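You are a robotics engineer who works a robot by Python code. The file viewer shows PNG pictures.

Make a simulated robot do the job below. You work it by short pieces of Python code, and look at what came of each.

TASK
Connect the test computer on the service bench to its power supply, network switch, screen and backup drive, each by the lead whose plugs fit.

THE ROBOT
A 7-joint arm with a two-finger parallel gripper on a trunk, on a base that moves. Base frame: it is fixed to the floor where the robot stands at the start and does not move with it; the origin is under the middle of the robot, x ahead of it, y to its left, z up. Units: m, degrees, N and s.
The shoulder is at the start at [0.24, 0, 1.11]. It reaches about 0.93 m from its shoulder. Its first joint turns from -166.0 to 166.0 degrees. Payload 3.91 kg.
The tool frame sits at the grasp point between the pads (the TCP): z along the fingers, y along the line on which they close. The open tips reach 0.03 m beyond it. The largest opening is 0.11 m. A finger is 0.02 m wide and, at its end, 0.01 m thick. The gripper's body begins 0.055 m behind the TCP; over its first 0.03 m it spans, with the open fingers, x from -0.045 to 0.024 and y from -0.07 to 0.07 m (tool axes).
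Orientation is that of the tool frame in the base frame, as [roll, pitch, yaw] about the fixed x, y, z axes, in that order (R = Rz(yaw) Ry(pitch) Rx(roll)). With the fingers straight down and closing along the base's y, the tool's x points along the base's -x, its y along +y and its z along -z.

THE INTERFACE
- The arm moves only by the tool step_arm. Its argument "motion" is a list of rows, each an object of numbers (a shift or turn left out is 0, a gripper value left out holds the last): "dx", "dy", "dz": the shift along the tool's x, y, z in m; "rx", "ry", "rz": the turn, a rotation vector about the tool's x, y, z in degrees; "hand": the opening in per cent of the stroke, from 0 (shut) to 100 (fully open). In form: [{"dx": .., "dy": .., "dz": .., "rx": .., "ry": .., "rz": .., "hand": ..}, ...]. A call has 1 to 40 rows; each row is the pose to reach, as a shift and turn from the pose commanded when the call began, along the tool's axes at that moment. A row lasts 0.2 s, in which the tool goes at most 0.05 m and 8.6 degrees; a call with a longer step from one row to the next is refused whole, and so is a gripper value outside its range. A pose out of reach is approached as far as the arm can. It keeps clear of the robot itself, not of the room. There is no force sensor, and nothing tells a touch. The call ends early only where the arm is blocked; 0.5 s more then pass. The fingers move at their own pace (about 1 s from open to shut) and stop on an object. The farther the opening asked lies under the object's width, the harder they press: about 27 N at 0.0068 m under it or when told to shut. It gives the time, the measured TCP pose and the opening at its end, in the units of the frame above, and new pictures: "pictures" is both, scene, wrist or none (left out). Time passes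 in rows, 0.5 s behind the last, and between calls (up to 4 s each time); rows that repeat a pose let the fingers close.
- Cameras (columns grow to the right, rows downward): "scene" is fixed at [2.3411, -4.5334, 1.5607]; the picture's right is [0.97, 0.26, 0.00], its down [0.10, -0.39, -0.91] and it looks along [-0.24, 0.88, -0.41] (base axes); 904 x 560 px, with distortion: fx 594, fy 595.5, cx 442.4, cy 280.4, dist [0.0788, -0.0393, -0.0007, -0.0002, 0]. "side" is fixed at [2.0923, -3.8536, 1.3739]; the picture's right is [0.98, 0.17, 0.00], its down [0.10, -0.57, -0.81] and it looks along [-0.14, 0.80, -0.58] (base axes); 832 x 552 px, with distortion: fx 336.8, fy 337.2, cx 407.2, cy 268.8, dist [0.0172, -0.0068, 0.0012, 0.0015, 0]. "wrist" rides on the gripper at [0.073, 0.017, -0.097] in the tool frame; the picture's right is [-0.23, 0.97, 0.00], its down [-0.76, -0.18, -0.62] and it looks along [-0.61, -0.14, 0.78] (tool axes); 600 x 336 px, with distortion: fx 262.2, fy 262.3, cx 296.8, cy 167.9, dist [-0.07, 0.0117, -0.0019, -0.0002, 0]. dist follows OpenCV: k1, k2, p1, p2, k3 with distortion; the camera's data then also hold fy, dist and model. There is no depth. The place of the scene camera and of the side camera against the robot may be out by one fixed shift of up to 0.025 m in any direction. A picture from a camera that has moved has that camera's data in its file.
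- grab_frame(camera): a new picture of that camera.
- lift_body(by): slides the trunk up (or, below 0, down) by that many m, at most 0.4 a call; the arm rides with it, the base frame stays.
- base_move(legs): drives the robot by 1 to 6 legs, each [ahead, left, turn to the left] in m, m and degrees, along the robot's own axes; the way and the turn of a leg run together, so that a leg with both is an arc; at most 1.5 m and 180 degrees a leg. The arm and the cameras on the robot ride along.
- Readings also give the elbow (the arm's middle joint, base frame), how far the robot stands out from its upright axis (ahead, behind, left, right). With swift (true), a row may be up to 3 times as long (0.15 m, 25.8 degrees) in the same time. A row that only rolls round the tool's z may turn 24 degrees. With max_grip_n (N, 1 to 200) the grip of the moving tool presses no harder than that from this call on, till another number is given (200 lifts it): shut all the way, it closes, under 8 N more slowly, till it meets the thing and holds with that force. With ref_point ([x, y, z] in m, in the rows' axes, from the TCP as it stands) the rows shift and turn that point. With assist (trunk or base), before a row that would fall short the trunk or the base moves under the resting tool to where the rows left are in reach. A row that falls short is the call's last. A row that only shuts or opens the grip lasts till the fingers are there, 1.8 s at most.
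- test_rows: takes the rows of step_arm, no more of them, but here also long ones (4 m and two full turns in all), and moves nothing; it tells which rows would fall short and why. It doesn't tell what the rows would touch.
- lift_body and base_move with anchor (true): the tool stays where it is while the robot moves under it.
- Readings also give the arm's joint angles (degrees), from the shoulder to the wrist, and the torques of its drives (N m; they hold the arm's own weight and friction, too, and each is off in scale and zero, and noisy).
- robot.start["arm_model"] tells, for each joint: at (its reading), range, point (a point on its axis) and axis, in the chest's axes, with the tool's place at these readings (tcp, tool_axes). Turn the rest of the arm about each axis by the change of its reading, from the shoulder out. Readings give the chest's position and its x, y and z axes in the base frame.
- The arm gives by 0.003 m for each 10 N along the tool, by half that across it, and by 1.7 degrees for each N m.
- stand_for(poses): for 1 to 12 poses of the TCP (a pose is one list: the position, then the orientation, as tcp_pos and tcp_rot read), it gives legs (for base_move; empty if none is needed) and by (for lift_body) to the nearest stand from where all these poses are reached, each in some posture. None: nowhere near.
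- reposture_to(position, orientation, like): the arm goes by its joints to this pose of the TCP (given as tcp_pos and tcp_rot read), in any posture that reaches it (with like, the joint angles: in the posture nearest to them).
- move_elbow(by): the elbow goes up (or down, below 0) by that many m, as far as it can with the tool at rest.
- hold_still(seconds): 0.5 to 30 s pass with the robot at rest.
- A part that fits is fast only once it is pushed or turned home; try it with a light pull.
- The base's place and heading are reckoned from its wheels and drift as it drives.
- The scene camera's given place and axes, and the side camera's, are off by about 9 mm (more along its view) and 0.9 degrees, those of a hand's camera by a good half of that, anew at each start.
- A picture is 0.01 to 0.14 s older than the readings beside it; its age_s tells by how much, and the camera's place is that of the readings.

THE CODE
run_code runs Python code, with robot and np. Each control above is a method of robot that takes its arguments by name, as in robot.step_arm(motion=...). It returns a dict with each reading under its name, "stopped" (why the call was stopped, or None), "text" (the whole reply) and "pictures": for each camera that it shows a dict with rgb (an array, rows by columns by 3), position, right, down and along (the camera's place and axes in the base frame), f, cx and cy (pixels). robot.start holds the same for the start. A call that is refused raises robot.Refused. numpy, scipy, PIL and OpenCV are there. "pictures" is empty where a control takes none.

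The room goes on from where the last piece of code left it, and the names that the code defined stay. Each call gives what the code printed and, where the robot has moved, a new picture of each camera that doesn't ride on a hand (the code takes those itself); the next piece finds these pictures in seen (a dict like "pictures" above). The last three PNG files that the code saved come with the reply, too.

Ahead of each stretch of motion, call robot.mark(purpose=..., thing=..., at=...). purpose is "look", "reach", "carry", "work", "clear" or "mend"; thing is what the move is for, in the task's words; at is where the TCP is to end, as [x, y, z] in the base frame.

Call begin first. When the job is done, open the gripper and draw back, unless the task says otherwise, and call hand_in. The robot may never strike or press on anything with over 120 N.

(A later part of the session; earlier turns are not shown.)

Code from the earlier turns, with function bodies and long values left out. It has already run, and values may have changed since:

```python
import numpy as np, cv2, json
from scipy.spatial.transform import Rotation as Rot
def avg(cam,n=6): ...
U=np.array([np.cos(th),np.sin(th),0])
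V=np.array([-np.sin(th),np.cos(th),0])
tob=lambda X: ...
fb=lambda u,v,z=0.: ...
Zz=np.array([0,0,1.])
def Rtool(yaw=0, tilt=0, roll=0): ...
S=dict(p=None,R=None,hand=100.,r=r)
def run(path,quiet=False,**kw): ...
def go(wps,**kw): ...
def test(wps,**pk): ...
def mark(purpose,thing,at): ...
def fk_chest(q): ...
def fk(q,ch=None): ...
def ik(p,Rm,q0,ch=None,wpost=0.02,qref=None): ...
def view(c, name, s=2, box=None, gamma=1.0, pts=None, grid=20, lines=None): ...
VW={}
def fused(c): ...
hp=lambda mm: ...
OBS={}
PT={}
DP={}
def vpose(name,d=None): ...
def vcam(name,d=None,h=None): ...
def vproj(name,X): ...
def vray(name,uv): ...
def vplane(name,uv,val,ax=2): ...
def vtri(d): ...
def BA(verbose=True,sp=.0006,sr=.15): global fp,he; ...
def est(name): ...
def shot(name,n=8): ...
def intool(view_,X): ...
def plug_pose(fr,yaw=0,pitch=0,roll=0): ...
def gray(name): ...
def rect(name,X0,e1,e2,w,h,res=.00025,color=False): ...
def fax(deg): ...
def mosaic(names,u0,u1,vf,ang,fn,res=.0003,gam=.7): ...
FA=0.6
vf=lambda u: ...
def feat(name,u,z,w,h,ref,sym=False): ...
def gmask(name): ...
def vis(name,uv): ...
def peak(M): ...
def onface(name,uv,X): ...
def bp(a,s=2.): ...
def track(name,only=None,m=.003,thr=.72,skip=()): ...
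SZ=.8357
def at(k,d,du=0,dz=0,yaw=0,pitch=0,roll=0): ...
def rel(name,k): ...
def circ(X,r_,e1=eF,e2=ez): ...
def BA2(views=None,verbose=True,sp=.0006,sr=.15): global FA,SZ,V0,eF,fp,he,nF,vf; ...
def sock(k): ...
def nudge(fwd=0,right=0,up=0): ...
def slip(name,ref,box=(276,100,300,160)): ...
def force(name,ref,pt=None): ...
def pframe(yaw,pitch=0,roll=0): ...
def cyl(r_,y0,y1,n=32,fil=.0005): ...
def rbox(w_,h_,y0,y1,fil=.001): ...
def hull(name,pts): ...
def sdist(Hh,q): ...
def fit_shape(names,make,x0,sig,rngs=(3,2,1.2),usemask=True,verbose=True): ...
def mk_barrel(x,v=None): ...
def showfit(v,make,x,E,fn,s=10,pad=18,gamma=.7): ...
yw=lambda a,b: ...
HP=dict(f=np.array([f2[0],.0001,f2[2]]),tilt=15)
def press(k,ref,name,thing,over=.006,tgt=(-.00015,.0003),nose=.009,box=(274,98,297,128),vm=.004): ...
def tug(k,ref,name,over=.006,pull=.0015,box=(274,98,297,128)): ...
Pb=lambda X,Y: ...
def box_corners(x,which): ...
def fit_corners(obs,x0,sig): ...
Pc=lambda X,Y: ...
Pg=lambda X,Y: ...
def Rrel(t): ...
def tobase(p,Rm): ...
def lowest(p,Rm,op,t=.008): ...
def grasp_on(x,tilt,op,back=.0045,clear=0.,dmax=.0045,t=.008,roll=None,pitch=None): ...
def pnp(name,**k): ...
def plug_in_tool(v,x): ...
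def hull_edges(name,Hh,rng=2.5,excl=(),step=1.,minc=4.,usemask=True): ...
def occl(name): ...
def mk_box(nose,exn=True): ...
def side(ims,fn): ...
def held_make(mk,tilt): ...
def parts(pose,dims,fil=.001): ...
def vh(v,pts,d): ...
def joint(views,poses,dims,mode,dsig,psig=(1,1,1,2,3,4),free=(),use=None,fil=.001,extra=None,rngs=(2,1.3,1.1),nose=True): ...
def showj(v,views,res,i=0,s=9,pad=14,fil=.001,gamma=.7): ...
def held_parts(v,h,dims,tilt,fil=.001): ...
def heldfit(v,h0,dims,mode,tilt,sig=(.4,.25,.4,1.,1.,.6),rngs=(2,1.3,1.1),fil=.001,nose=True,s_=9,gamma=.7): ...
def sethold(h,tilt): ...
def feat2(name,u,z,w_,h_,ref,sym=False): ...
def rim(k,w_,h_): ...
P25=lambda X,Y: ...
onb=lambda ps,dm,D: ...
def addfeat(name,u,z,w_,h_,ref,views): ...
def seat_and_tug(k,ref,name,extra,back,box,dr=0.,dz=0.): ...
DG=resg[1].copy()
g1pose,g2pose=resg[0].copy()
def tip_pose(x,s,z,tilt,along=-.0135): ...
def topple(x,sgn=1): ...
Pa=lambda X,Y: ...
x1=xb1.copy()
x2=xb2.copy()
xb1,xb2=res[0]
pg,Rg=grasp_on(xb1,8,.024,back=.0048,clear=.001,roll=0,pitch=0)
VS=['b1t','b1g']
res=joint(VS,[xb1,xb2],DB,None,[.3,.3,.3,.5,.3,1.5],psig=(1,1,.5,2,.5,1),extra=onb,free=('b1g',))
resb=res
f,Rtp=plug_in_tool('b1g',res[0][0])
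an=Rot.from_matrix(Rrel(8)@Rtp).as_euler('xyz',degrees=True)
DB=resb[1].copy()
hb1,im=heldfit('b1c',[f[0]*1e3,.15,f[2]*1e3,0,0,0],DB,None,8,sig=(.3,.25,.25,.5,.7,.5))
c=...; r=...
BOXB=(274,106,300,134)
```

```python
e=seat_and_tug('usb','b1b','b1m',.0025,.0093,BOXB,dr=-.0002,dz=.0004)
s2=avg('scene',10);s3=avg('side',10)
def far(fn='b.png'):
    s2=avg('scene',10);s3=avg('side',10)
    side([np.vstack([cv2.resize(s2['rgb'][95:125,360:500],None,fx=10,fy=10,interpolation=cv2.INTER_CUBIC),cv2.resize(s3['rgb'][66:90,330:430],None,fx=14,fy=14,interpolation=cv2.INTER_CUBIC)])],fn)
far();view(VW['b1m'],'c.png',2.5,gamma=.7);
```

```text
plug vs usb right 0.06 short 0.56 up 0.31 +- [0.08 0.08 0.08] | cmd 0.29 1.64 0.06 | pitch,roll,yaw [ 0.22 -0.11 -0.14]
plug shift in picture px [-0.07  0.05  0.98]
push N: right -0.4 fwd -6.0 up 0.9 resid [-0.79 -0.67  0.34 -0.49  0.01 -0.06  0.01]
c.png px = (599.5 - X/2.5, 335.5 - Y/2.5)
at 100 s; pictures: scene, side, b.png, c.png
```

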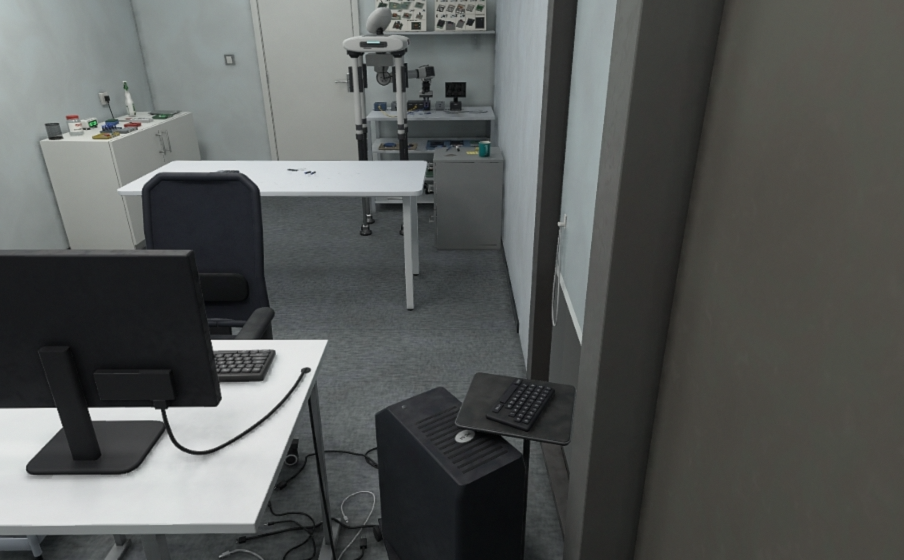

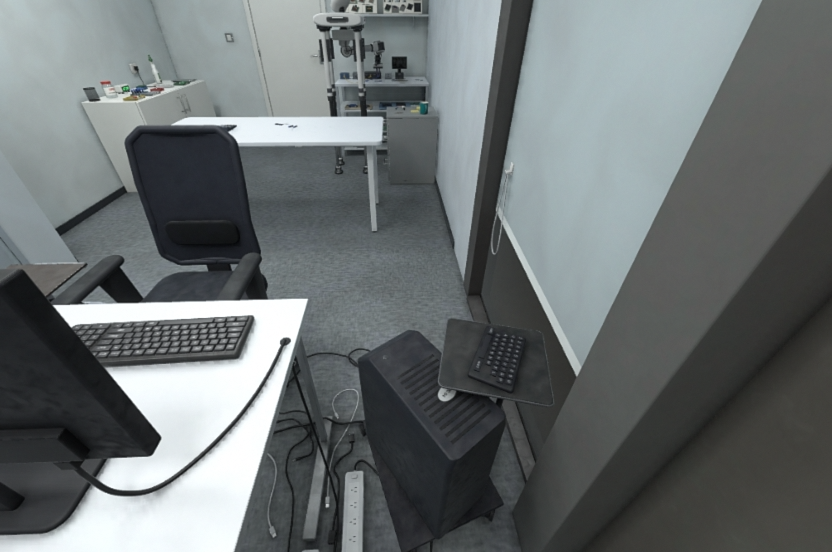

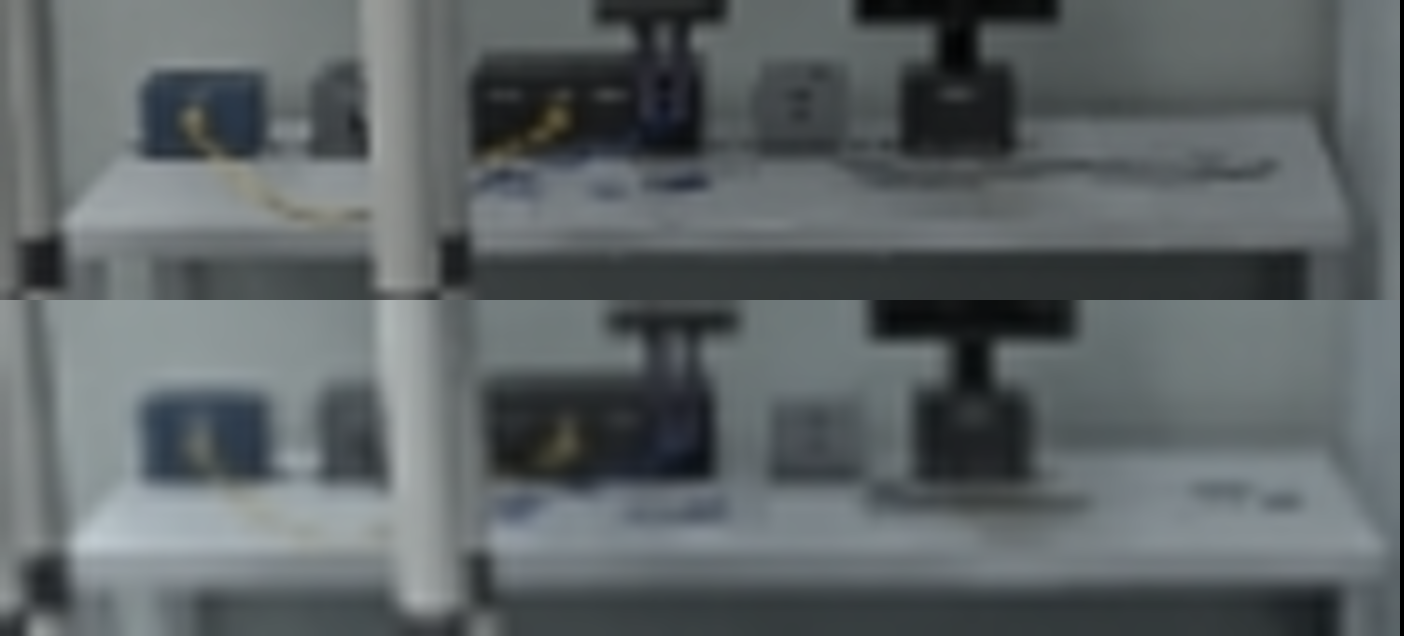

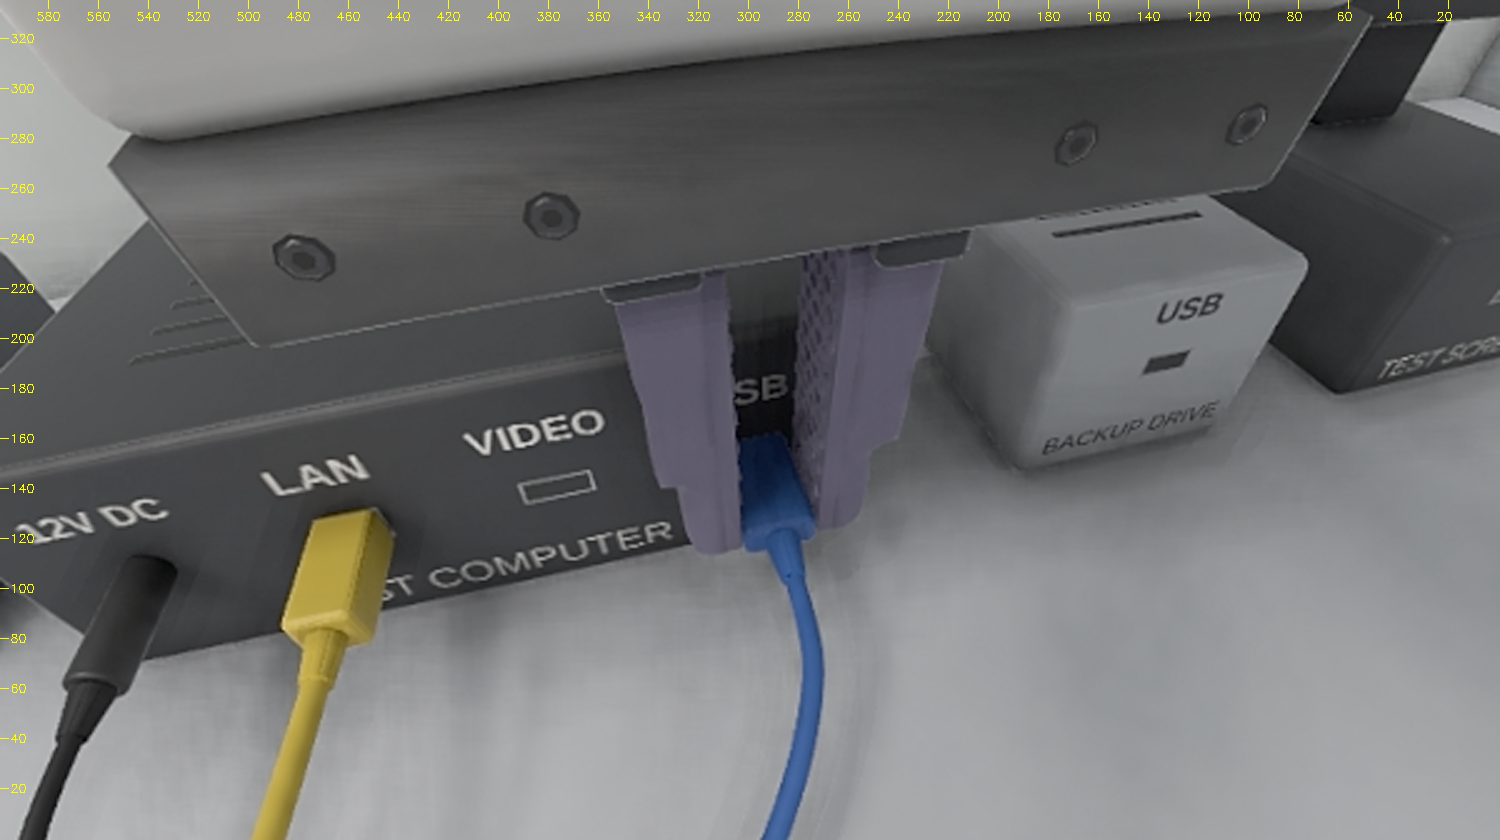

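```python
pg,Rg=grasp_on(g1pose,9,.026,back=.005,clear=.0004)
ph=pg-Rg[:,2]*0.042
p1=S['p']-S['R'][:,2]*.05-V*.008
wp=[(p1,S['R'],None,.03),(fb(.57,.25,.92),Rtool(55,8,6),hp(36)),(ph-Rg[:,2]*.02,Rg,hp(36)),(ph,Rg,hp(36),.02)]
test(wp+[(pg,Rg)])
q,e_=ik(pg,Rg,np.array(S['r']['joint angles']));print(q.round(),e_)
HPk=dict(HP);HP.update(f=np.array([-.015,0,.032]),tilt=9);PT['sc_S']=np.array([.7116,vf(.7116),SZ])
q,e_=ik(*at('sc',-.008),np.array(S['r']['joint angles']));print(q.round(),e_,tob(fk(q)[2][5]))
```

```text
depth past the axis 1.7 mm
22 rows
every row is in reach
[  69.   87. -103.   40.   99. -101. -131.] 0.056919586537345405
[ 59.  87. -96.  17. 101. -78. -42.] 0.21738636500268746 [0.7119 0.3061 1.0671]
at 100 s; pictures: scene, side
```

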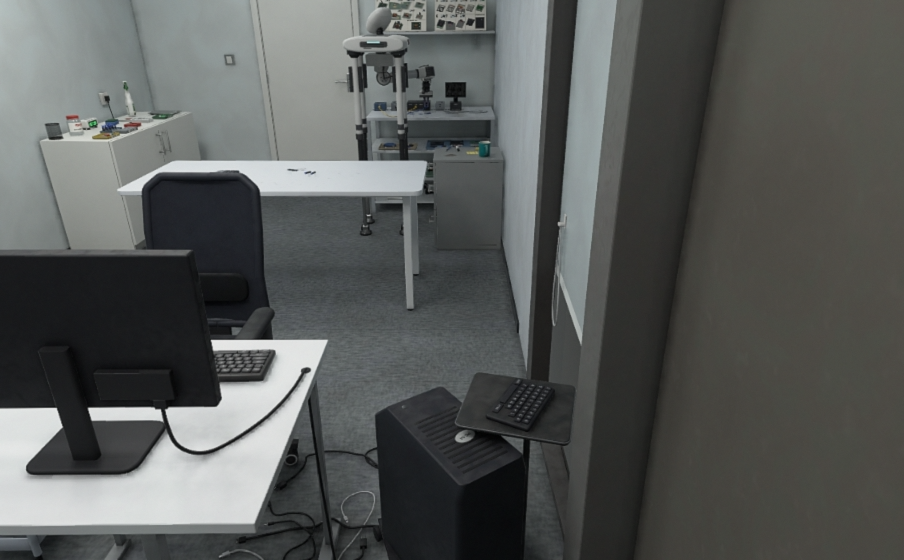

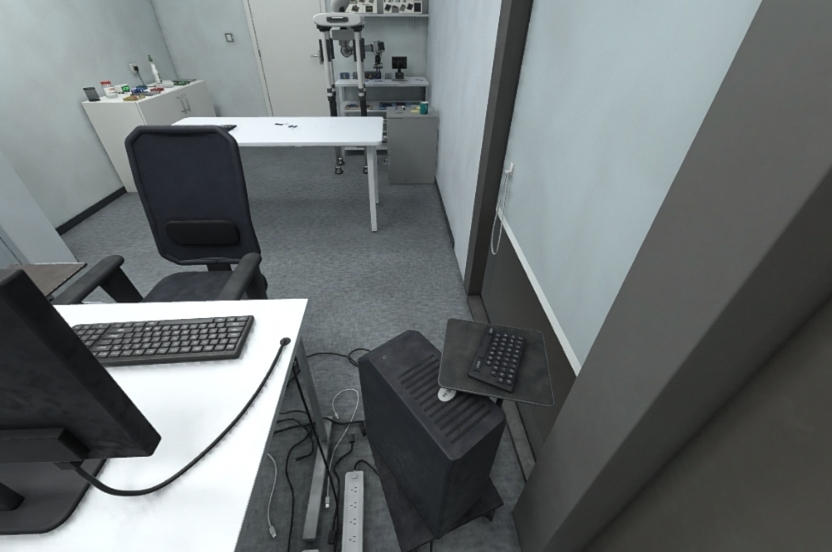

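```python
sh=fk(S['r']['joint angles'])[2][1];print(tob(sh))
dist=lambda p,Rm:np.linalg.norm(p-Rm[:,2]*.205-sh)
for tl in(9,12,13,14,16):
    pg,Rg=grasp_on(g1pose,tl,.026,back=.005,clear=.0004)
    HP.update(f=Rg.T@(fb(*(g1pose[:3]*1e-3))-pg),tilt=tl)
    print(tl,'grasp %.4f hover %.4f lifted %.4f screen %.4f'%(dist(pg,Rg),dist(pg-Rg[:,2]*.035,Rg),dist(pg+Zz*.03,Rg),dist(*at('sc',-.011))))
print(np.linalg.norm(fk_chest([0,90,0,11.2,0,0,0])[2][5]-[.1,0,0]),[round(np.linalg.norm(fk_chest([0,90,0,a,0,0,0])[2][5]-[.1,0,0]),4) for a in(2,20,25,30,35,40)])
```

```text
[ 0.1674 -0.1661  1.1179]
depth past the axis 1.7 mm
9 grasp 0.7007 hover 0.7098 lifted 0.6974 screen 0.7249
depth past the axis 1.7 mm
12 grasp 0.7111 hover 0.7216 lifted 0.7077 screen 0.7173
depth past the axis 1.8 mm
13 grasp 0.7145 hover 0.7255 lifted 0.7111 screen 0.7148
depth past the axis 1.8 mm
14 grasp 0.7180 hover 0.7294 lifted 0.7145 screen 0.7124
depth past the axis 1.8 mm
16 grasp 0.7247 hover 0.7371 lifted 0.7212 screen 0.7076
0.7234456632758165 [np.float64(0.7211), np.float64(0.7213), np.float64(0.7182), np.float64(0.7137), np.float64(0.7079), np.float64(0.7007)]
at 100 s; pictures: none, as the robot has not moved
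```

```python
TG=13
pg,Rg=grasp_on(g1pose,TG,.026,back=.0045,clear=.0004)
ph=pg-Rg[:,2]*0.012+Zz*.028
wp=[(p1,S['R'],None,.03),(fb(.56,.24,.92),Rtool(55,10,5),hp(36)),(ph+Zz*.02-U*.01,Rg,hp(36)),(ph,Rg,hp(36),.02)]
test(wp+[(pg-Rg[:,2]*0.012,Rg),(pg,Rg)])
mark('clear','blue USB lead, first plug',p1)
r=run([(S['p'],S['R'],hp(28))],quiet=True)
mark('reach','grey video lead, first plug',pg)
r=go(wp)
c=shot('g1h',12);pnp('g1h');view(c,'c.png',2.5,gamma=.8,lines=[hull('g1h',parts(p_,DG)[0]) for p_ in(g1pose,g2pose)]);
```

```text
depth past the axis 1.8 mm
22 rows
every row is in reach
t 105.8 tcp(b) [0.6512 0.232  0.8756] err mm(b) [-0.8 -0.4 -0. ] deg [ 0.05 -0.02 -0.26] grip 0.0361 
 q [64.8, 87.8, -99.5, 28.9, 98.8, -108.5, -136.3] tq [0.26, 18.56, 4.44, -0.29, 0.02, -0.65, 0.13] elbow [0.4723 0.0239 1.095 ] trunk [-0.63, 0.053]
g1h 3 ['bk_S', 'bk_t0', 'bk_t1'] 
  rms px 0.13 d [ 0.  -0.2 -0.2] [-0.07 -0.   -0.01]
c.png px = (599.5 - X/2.5, 335.5 - Y/2.5)
at 106 s; pictures: scene, side, c.png
```

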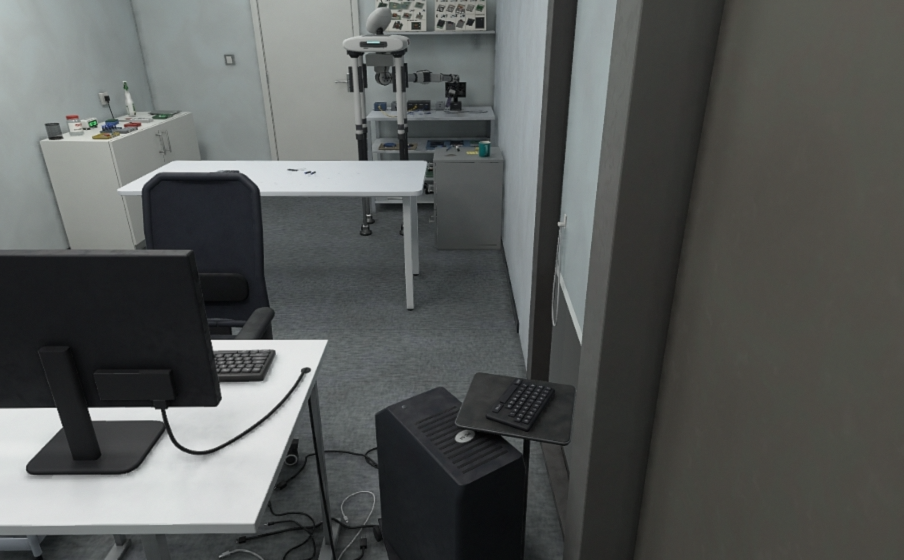

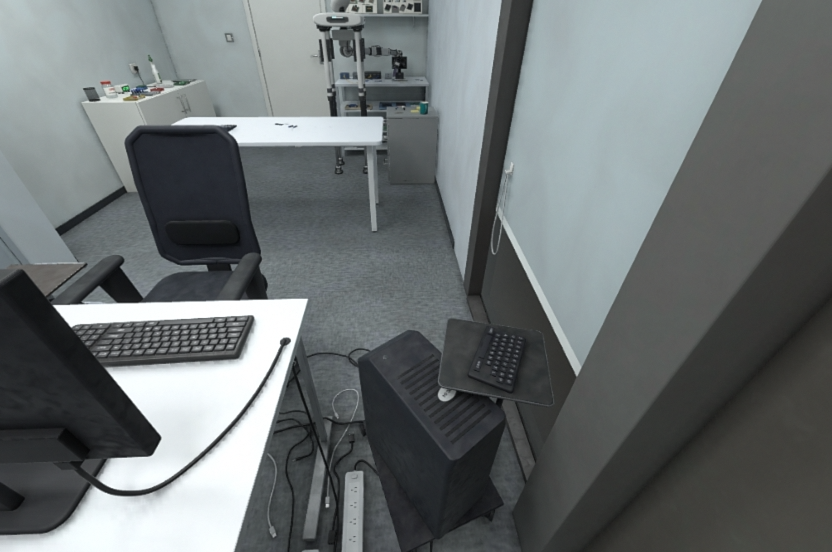

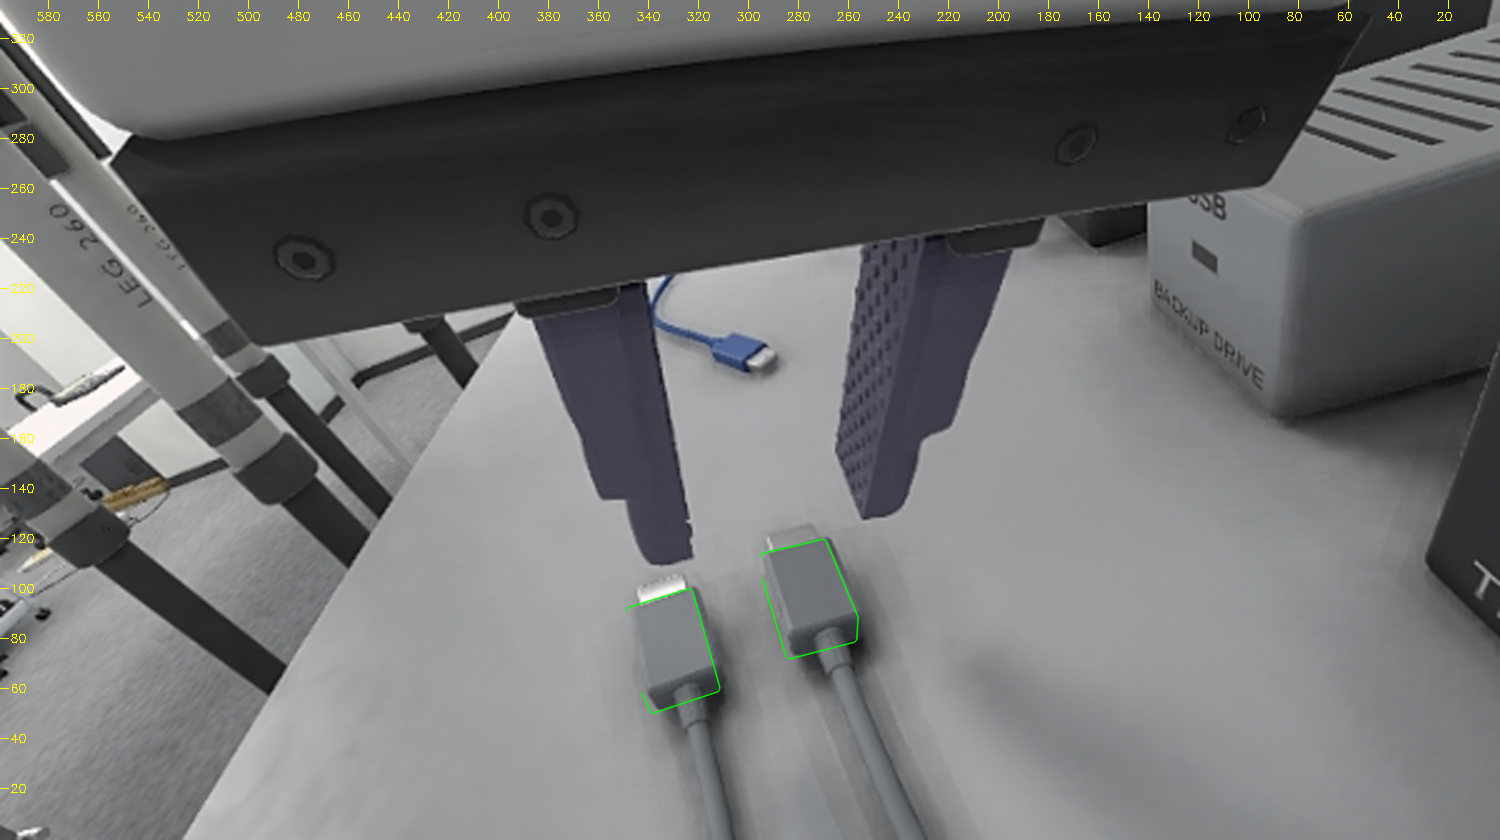

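```python
VS=['y1h','y1g','g1h']
res=joint(VS,[g1pose,g2pose],DG,None,[.7,.7,.5,.7,.4,1],psig=(1,1,1,2,2,3),extra=onb,fil=.0012,free=('g1h','y1h','y1g'))
g1pose,g2pose=res[0].copy();DG=res[1].copy()
pg,Rg=grasp_on(g1pose,TG,.026,back=.0045,clear=.0004)
r=go([(pg-Rg[:,2]*.013,Rg,hp(27)),(pg,Rg,hp(26),.008)],vmax=.016,quiet=True)
c=shot('g1g',16);c['held']=True;pnp('g1g');est('g1g')
VS=['y1h','y1g','g1h','g1g']
res=joint(VS,[g1pose,g2pose],DG,None,[.7,.7,.5,.7,.4,1],psig=(1,1,1,2,2,3),extra=onb,fil=.0012,free=VS);resg=res
side([showj(v,VS,res,0,s=10,fil=.0012) for v in VS[2:]],'a.png')
DP['g1g']=res[2][3];f,Rtp=plug_in_tool('g1g',res[0][0]);an=Rot.from_matrix(Rrel(TG)@Rtp).as_euler('xyz',degrees=True);print(f*1e3,an)
```

```text
pose [626.55 215.53 810.35 104.15   6.38  14.92] +- [0.3  0.25 0.17 0.24 0.27 0.44]
pose [634.66 176.1  811.58 108.15   8.97  12.64] +- [0.28 0.23 0.17 0.26 0.36 0.5 ]
dims [18.59 11.48 26.87 15.17  4.23  8.92] +- [0.08 0.1  0.08 0.14 0.15 0.08] views [('y1h', array([-0.3, -0.1, -0.1])), ('y1g', array([-0.4, -0.4, -0.1])), ('g1h', array([ 0.3, -0.4, -0.2]))]
depth past the axis 1.8 mm
g1g 1 ['bk_t1'] 
  rms px 0.11 d [-0.3 -0.6 -0.1] [-0.03  0.01  0.08]
    g1g read [-0.2  0.8 -0.6] [0.05 0.1  0.14]
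    g1g cam [ 0.2 -0.3  1.3] [0.15 0.09 0.14]
    g1g fk [ 1.3 -1.4  0.6] [-0.    0.15  0.21]
pose [626.28 215.81 810.19 104.51   6.73  13.66] +- [0.27 0.21 0.14 0.2  0.23 0.31]
pose [634.49 176.26 811.53 108.56   9.55  11.89] +- [0.26 0.2  0.16 0.21 0.29 0.44]
dims [18.92 11.07 26.9  15.24  3.98  8.97] +- [0.06 0.08 0.08 0.15 0.15 0.08] views [('y1h', array([-0.4,  0.1, -0.1])), ('y1g', array([-0.4, -0.2, -0.1])), ('g1h', array([ 0. , -0.2, -0.3])), ('g1g', array([ 0.1, -1.1,  0.4]))]
None px = (308.5 - X/10, 139.5 - Y/10)
None px = (324.5 - X/10, 178.5 - Y/10)
[-13.6161  -1.498   34.0674] [ 0.1717 -1.197   0.3476]
at 107 s; pictures: scene, side, a.png
```

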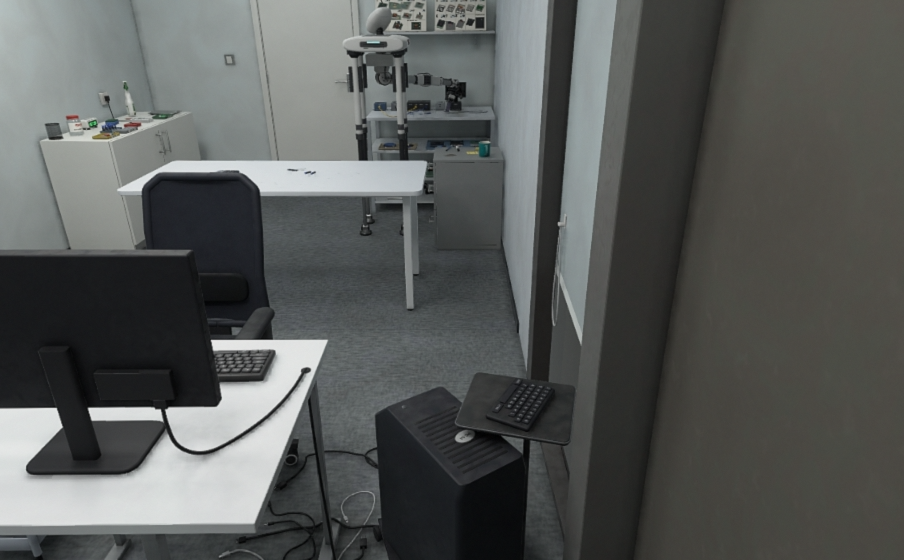

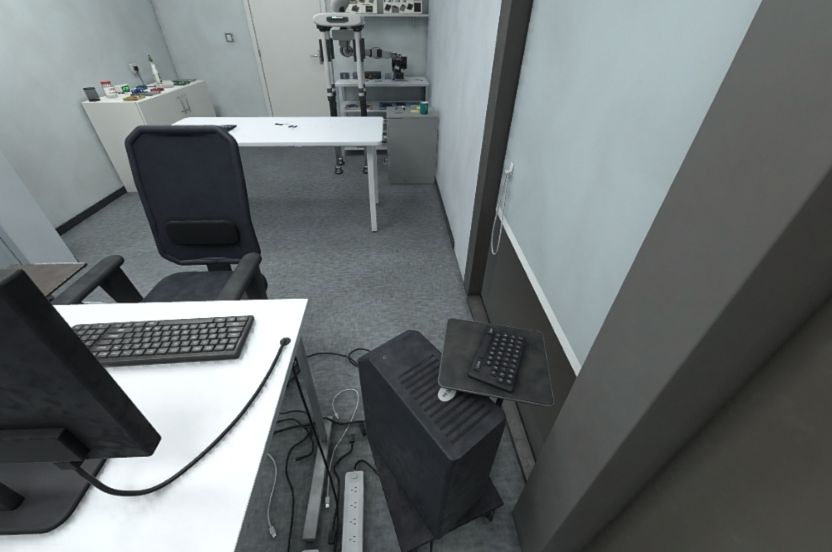

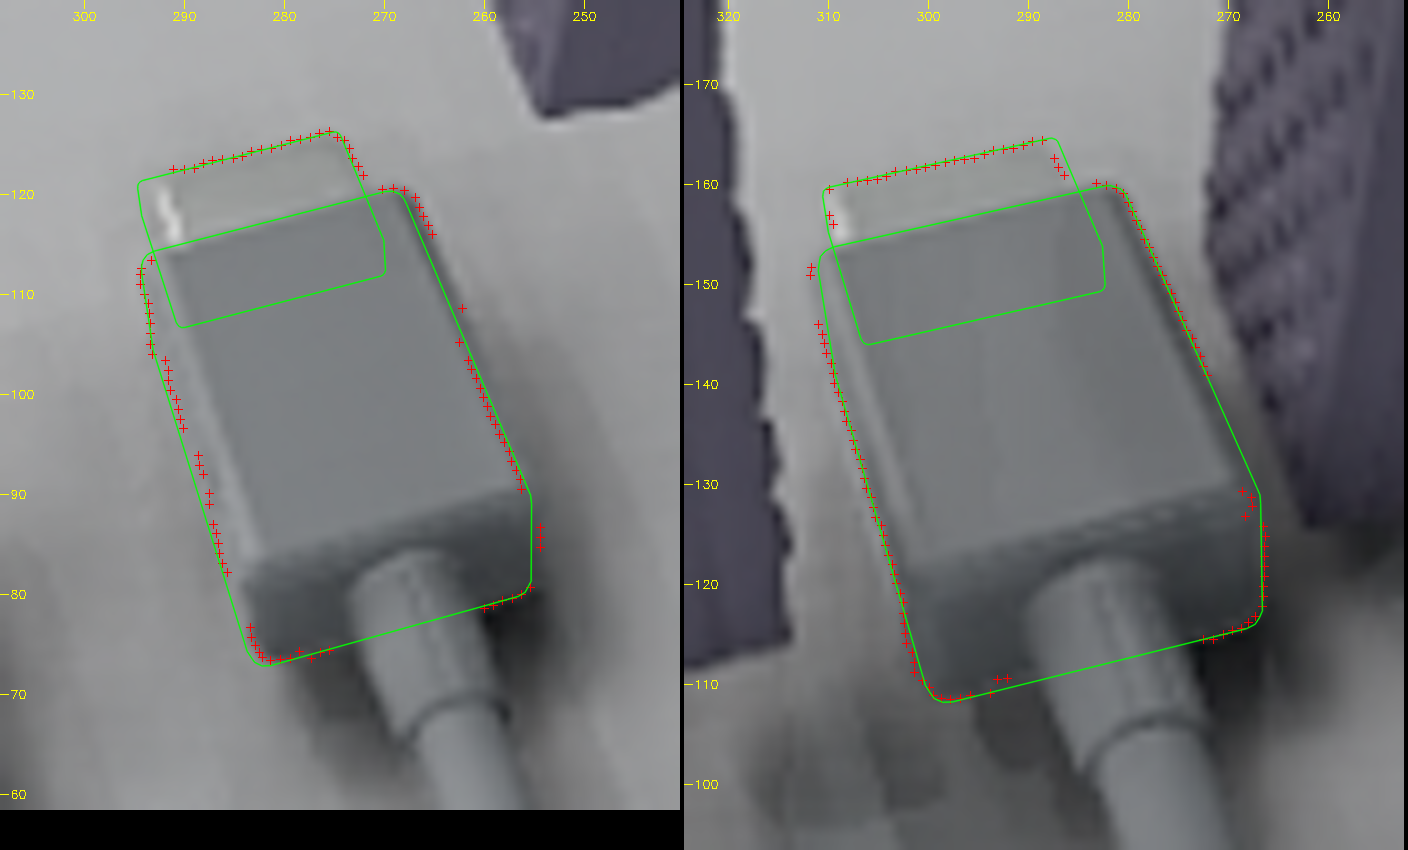

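```python
FG=.002
res=joint(VS,[g1pose,g2pose],[19.5,11.4,27,15,4.4,9],None,[.7,.7,.5,.7,.4,1],psig=(1,1,1,2,2,3),extra=lambda ps,dm,D:[(parts(p_,dm,FG)[0][:,2].min()-.8001)/.0002 for p_ in ps],fil=FG,free=VS);resg=res
DG=res[1].copy();g1pose,g2pose=res[0].copy()
DP['g1g']=res[2][3];f,Rtp=plug_in_tool('g1g',res[0][0]);an=Rot.from_matrix(Rrel(TG)@Rtp).as_euler('xyz',degrees=True);print(f*1e3,an)
A1=showj('g1g',VS,res,0,s=9,fil=FG)
r=run([(S['p'],S['R'],0.)],quiet=True);print(r['grip_width'])
c=shot('g1c',16);est('g1c');hg1,im=heldfit('g1c',[f[0]*1e3,.1,f[2]*1e3+.2,an[0],0,0],DG,None,TG,sig=(.4,.25,.4,1,1,.5),fil=FG)
side([A1,im],'a.png')
```

```text
pose [625.98 215.76 810.07 104.44   6.68  12.97] +- [0.27 0.21 0.15 0.17 0.21 0.34]
pose [633.88 176.38 811.03 107.85   9.09  10.02] +- [0.26 0.21 0.16 0.18 0.26 0.46]
dims [19.58 11.28 27.47 13.95  4.84  8.37] +- [0.06 0.08 0.07 0.13 0.16 0.09] views [('y1h', array([-0.3, -0. , -0.1])), ('y1g', array([-0.4, -0.2, -0.1])), ('g1h', array([ 0.4, -0.7, -0.1])), ('g1g', array([ 0.2, -1.1,  0.4]))]
[-13.9173  -1.4956  34.2883] [ 0.0757 -1.8337  0.3582]
None px = (324.5 - X/9, 178.5 - Y/9)
0.0191
    g1c read [-0.1  0.7 -0.6] [0.05 0.1  0.14]
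    g1c cam [ 0.3 -0.3  1.3] [0.15 0.09 0.13]
    g1c fk [ 1.7 -1.8  0.7] [0.   0.13 0.12]
held [-13.63  -0.01  34.34  -0.67  -0.38   0.16] n 56 22
None px = (335.5 - X/9, 184.5 - Y/9)
at 108 s; pictures: scene, side, a.png
```

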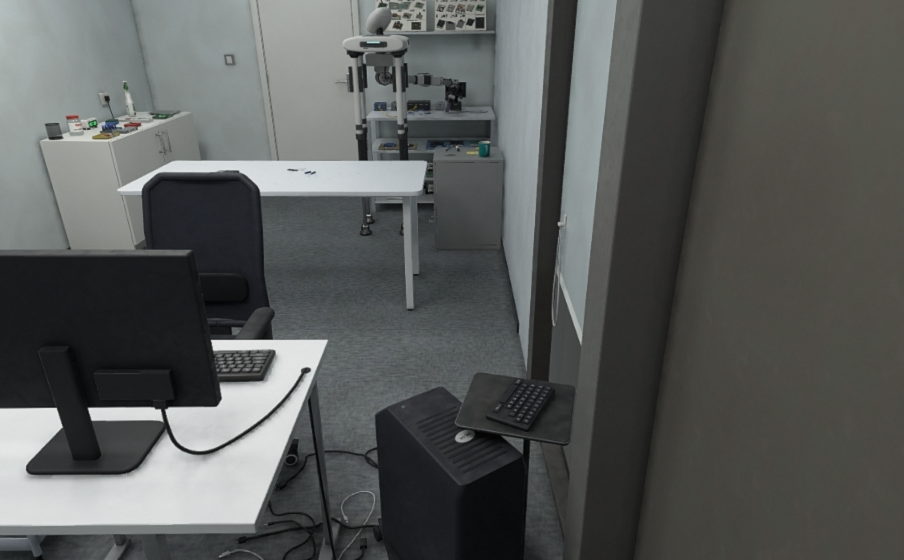

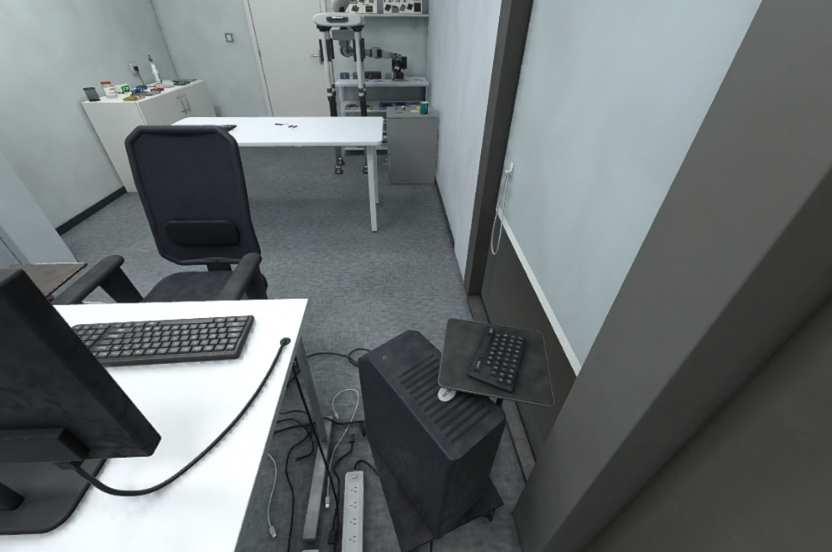

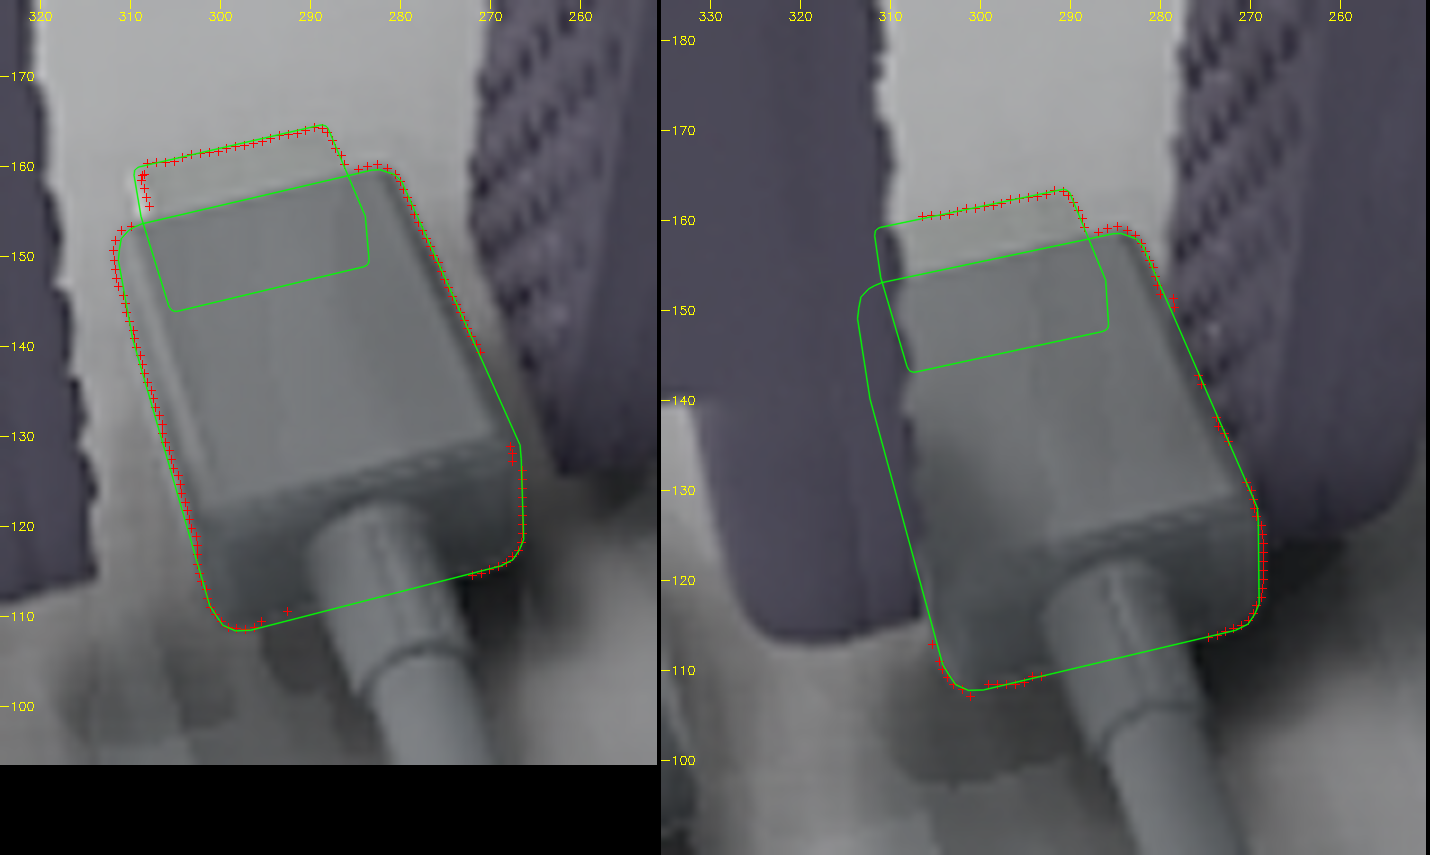

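```python
hg1[3]=-.4;sethold(hg1,TG)
wp=[(S['p']+Zz*.035,S['R'],0,.02),plug_pose((.635,.235,.86),70),plug_pose((.655,.285,.855),3)]
test(wp+[at('sc',.04,dz=.003),at('sc',.015),at('sc',-.011)],vmax=.03,wmax=5.5)
mark('carry','grey video lead, first plug, to the screen socket',at('sc',0)[0])
r=go(wp,vmax=.03,wmax=5.5)
c=shot('g1a',12);pnp('g1a');h,im=heldfit('g1a',hg1,DG,None,TG,sig=(.4,.25,.4,1,1,.5),fil=FG);side([im],'a.png')
view(c,'c.png',2.5,gamma=.7);
mosaic(['o1','b1b','g1a'],.64,.79,vf(.715),FA,'b.png',.0002,.55)
```

```text
27 rows
every row is in reach
t 112.8 tcp(b) [0.6554 0.2651 0.885 ] err mm(b) [-0.7  1.3 -0.2] deg [-0.    0.1  -0.24] grip 0.0191 
 q [89.2, 91.9, -97.5, 72.1, 98.9, -70.8, -20.1] tq [-0.16, 16.62, 8.58, 0.5, 0.0, 0.28, 0.1] elbow [ 0.522  -0.1184  1.1213] trunk [-0.63, 0.053]
g1a 5 ['pc_labusb', 'bk_S', 'bk_lab', 'bk_t0', 'bk_t1'] 
  rms px 0.11 d [ 0.7 -0.7  0.4] [0.01 0.1  0.13]
held [-13.65   0.08  34.17  -1.25  -0.58   0.11] n 59 18
None px = (335.5 - X/9, 185.5 - Y/9)
c.png px = (599.5 - X/2.5, 335.5 - Y/2.5)
at 113 s; pictures: scene, side, a.png, c.png, b.png
```

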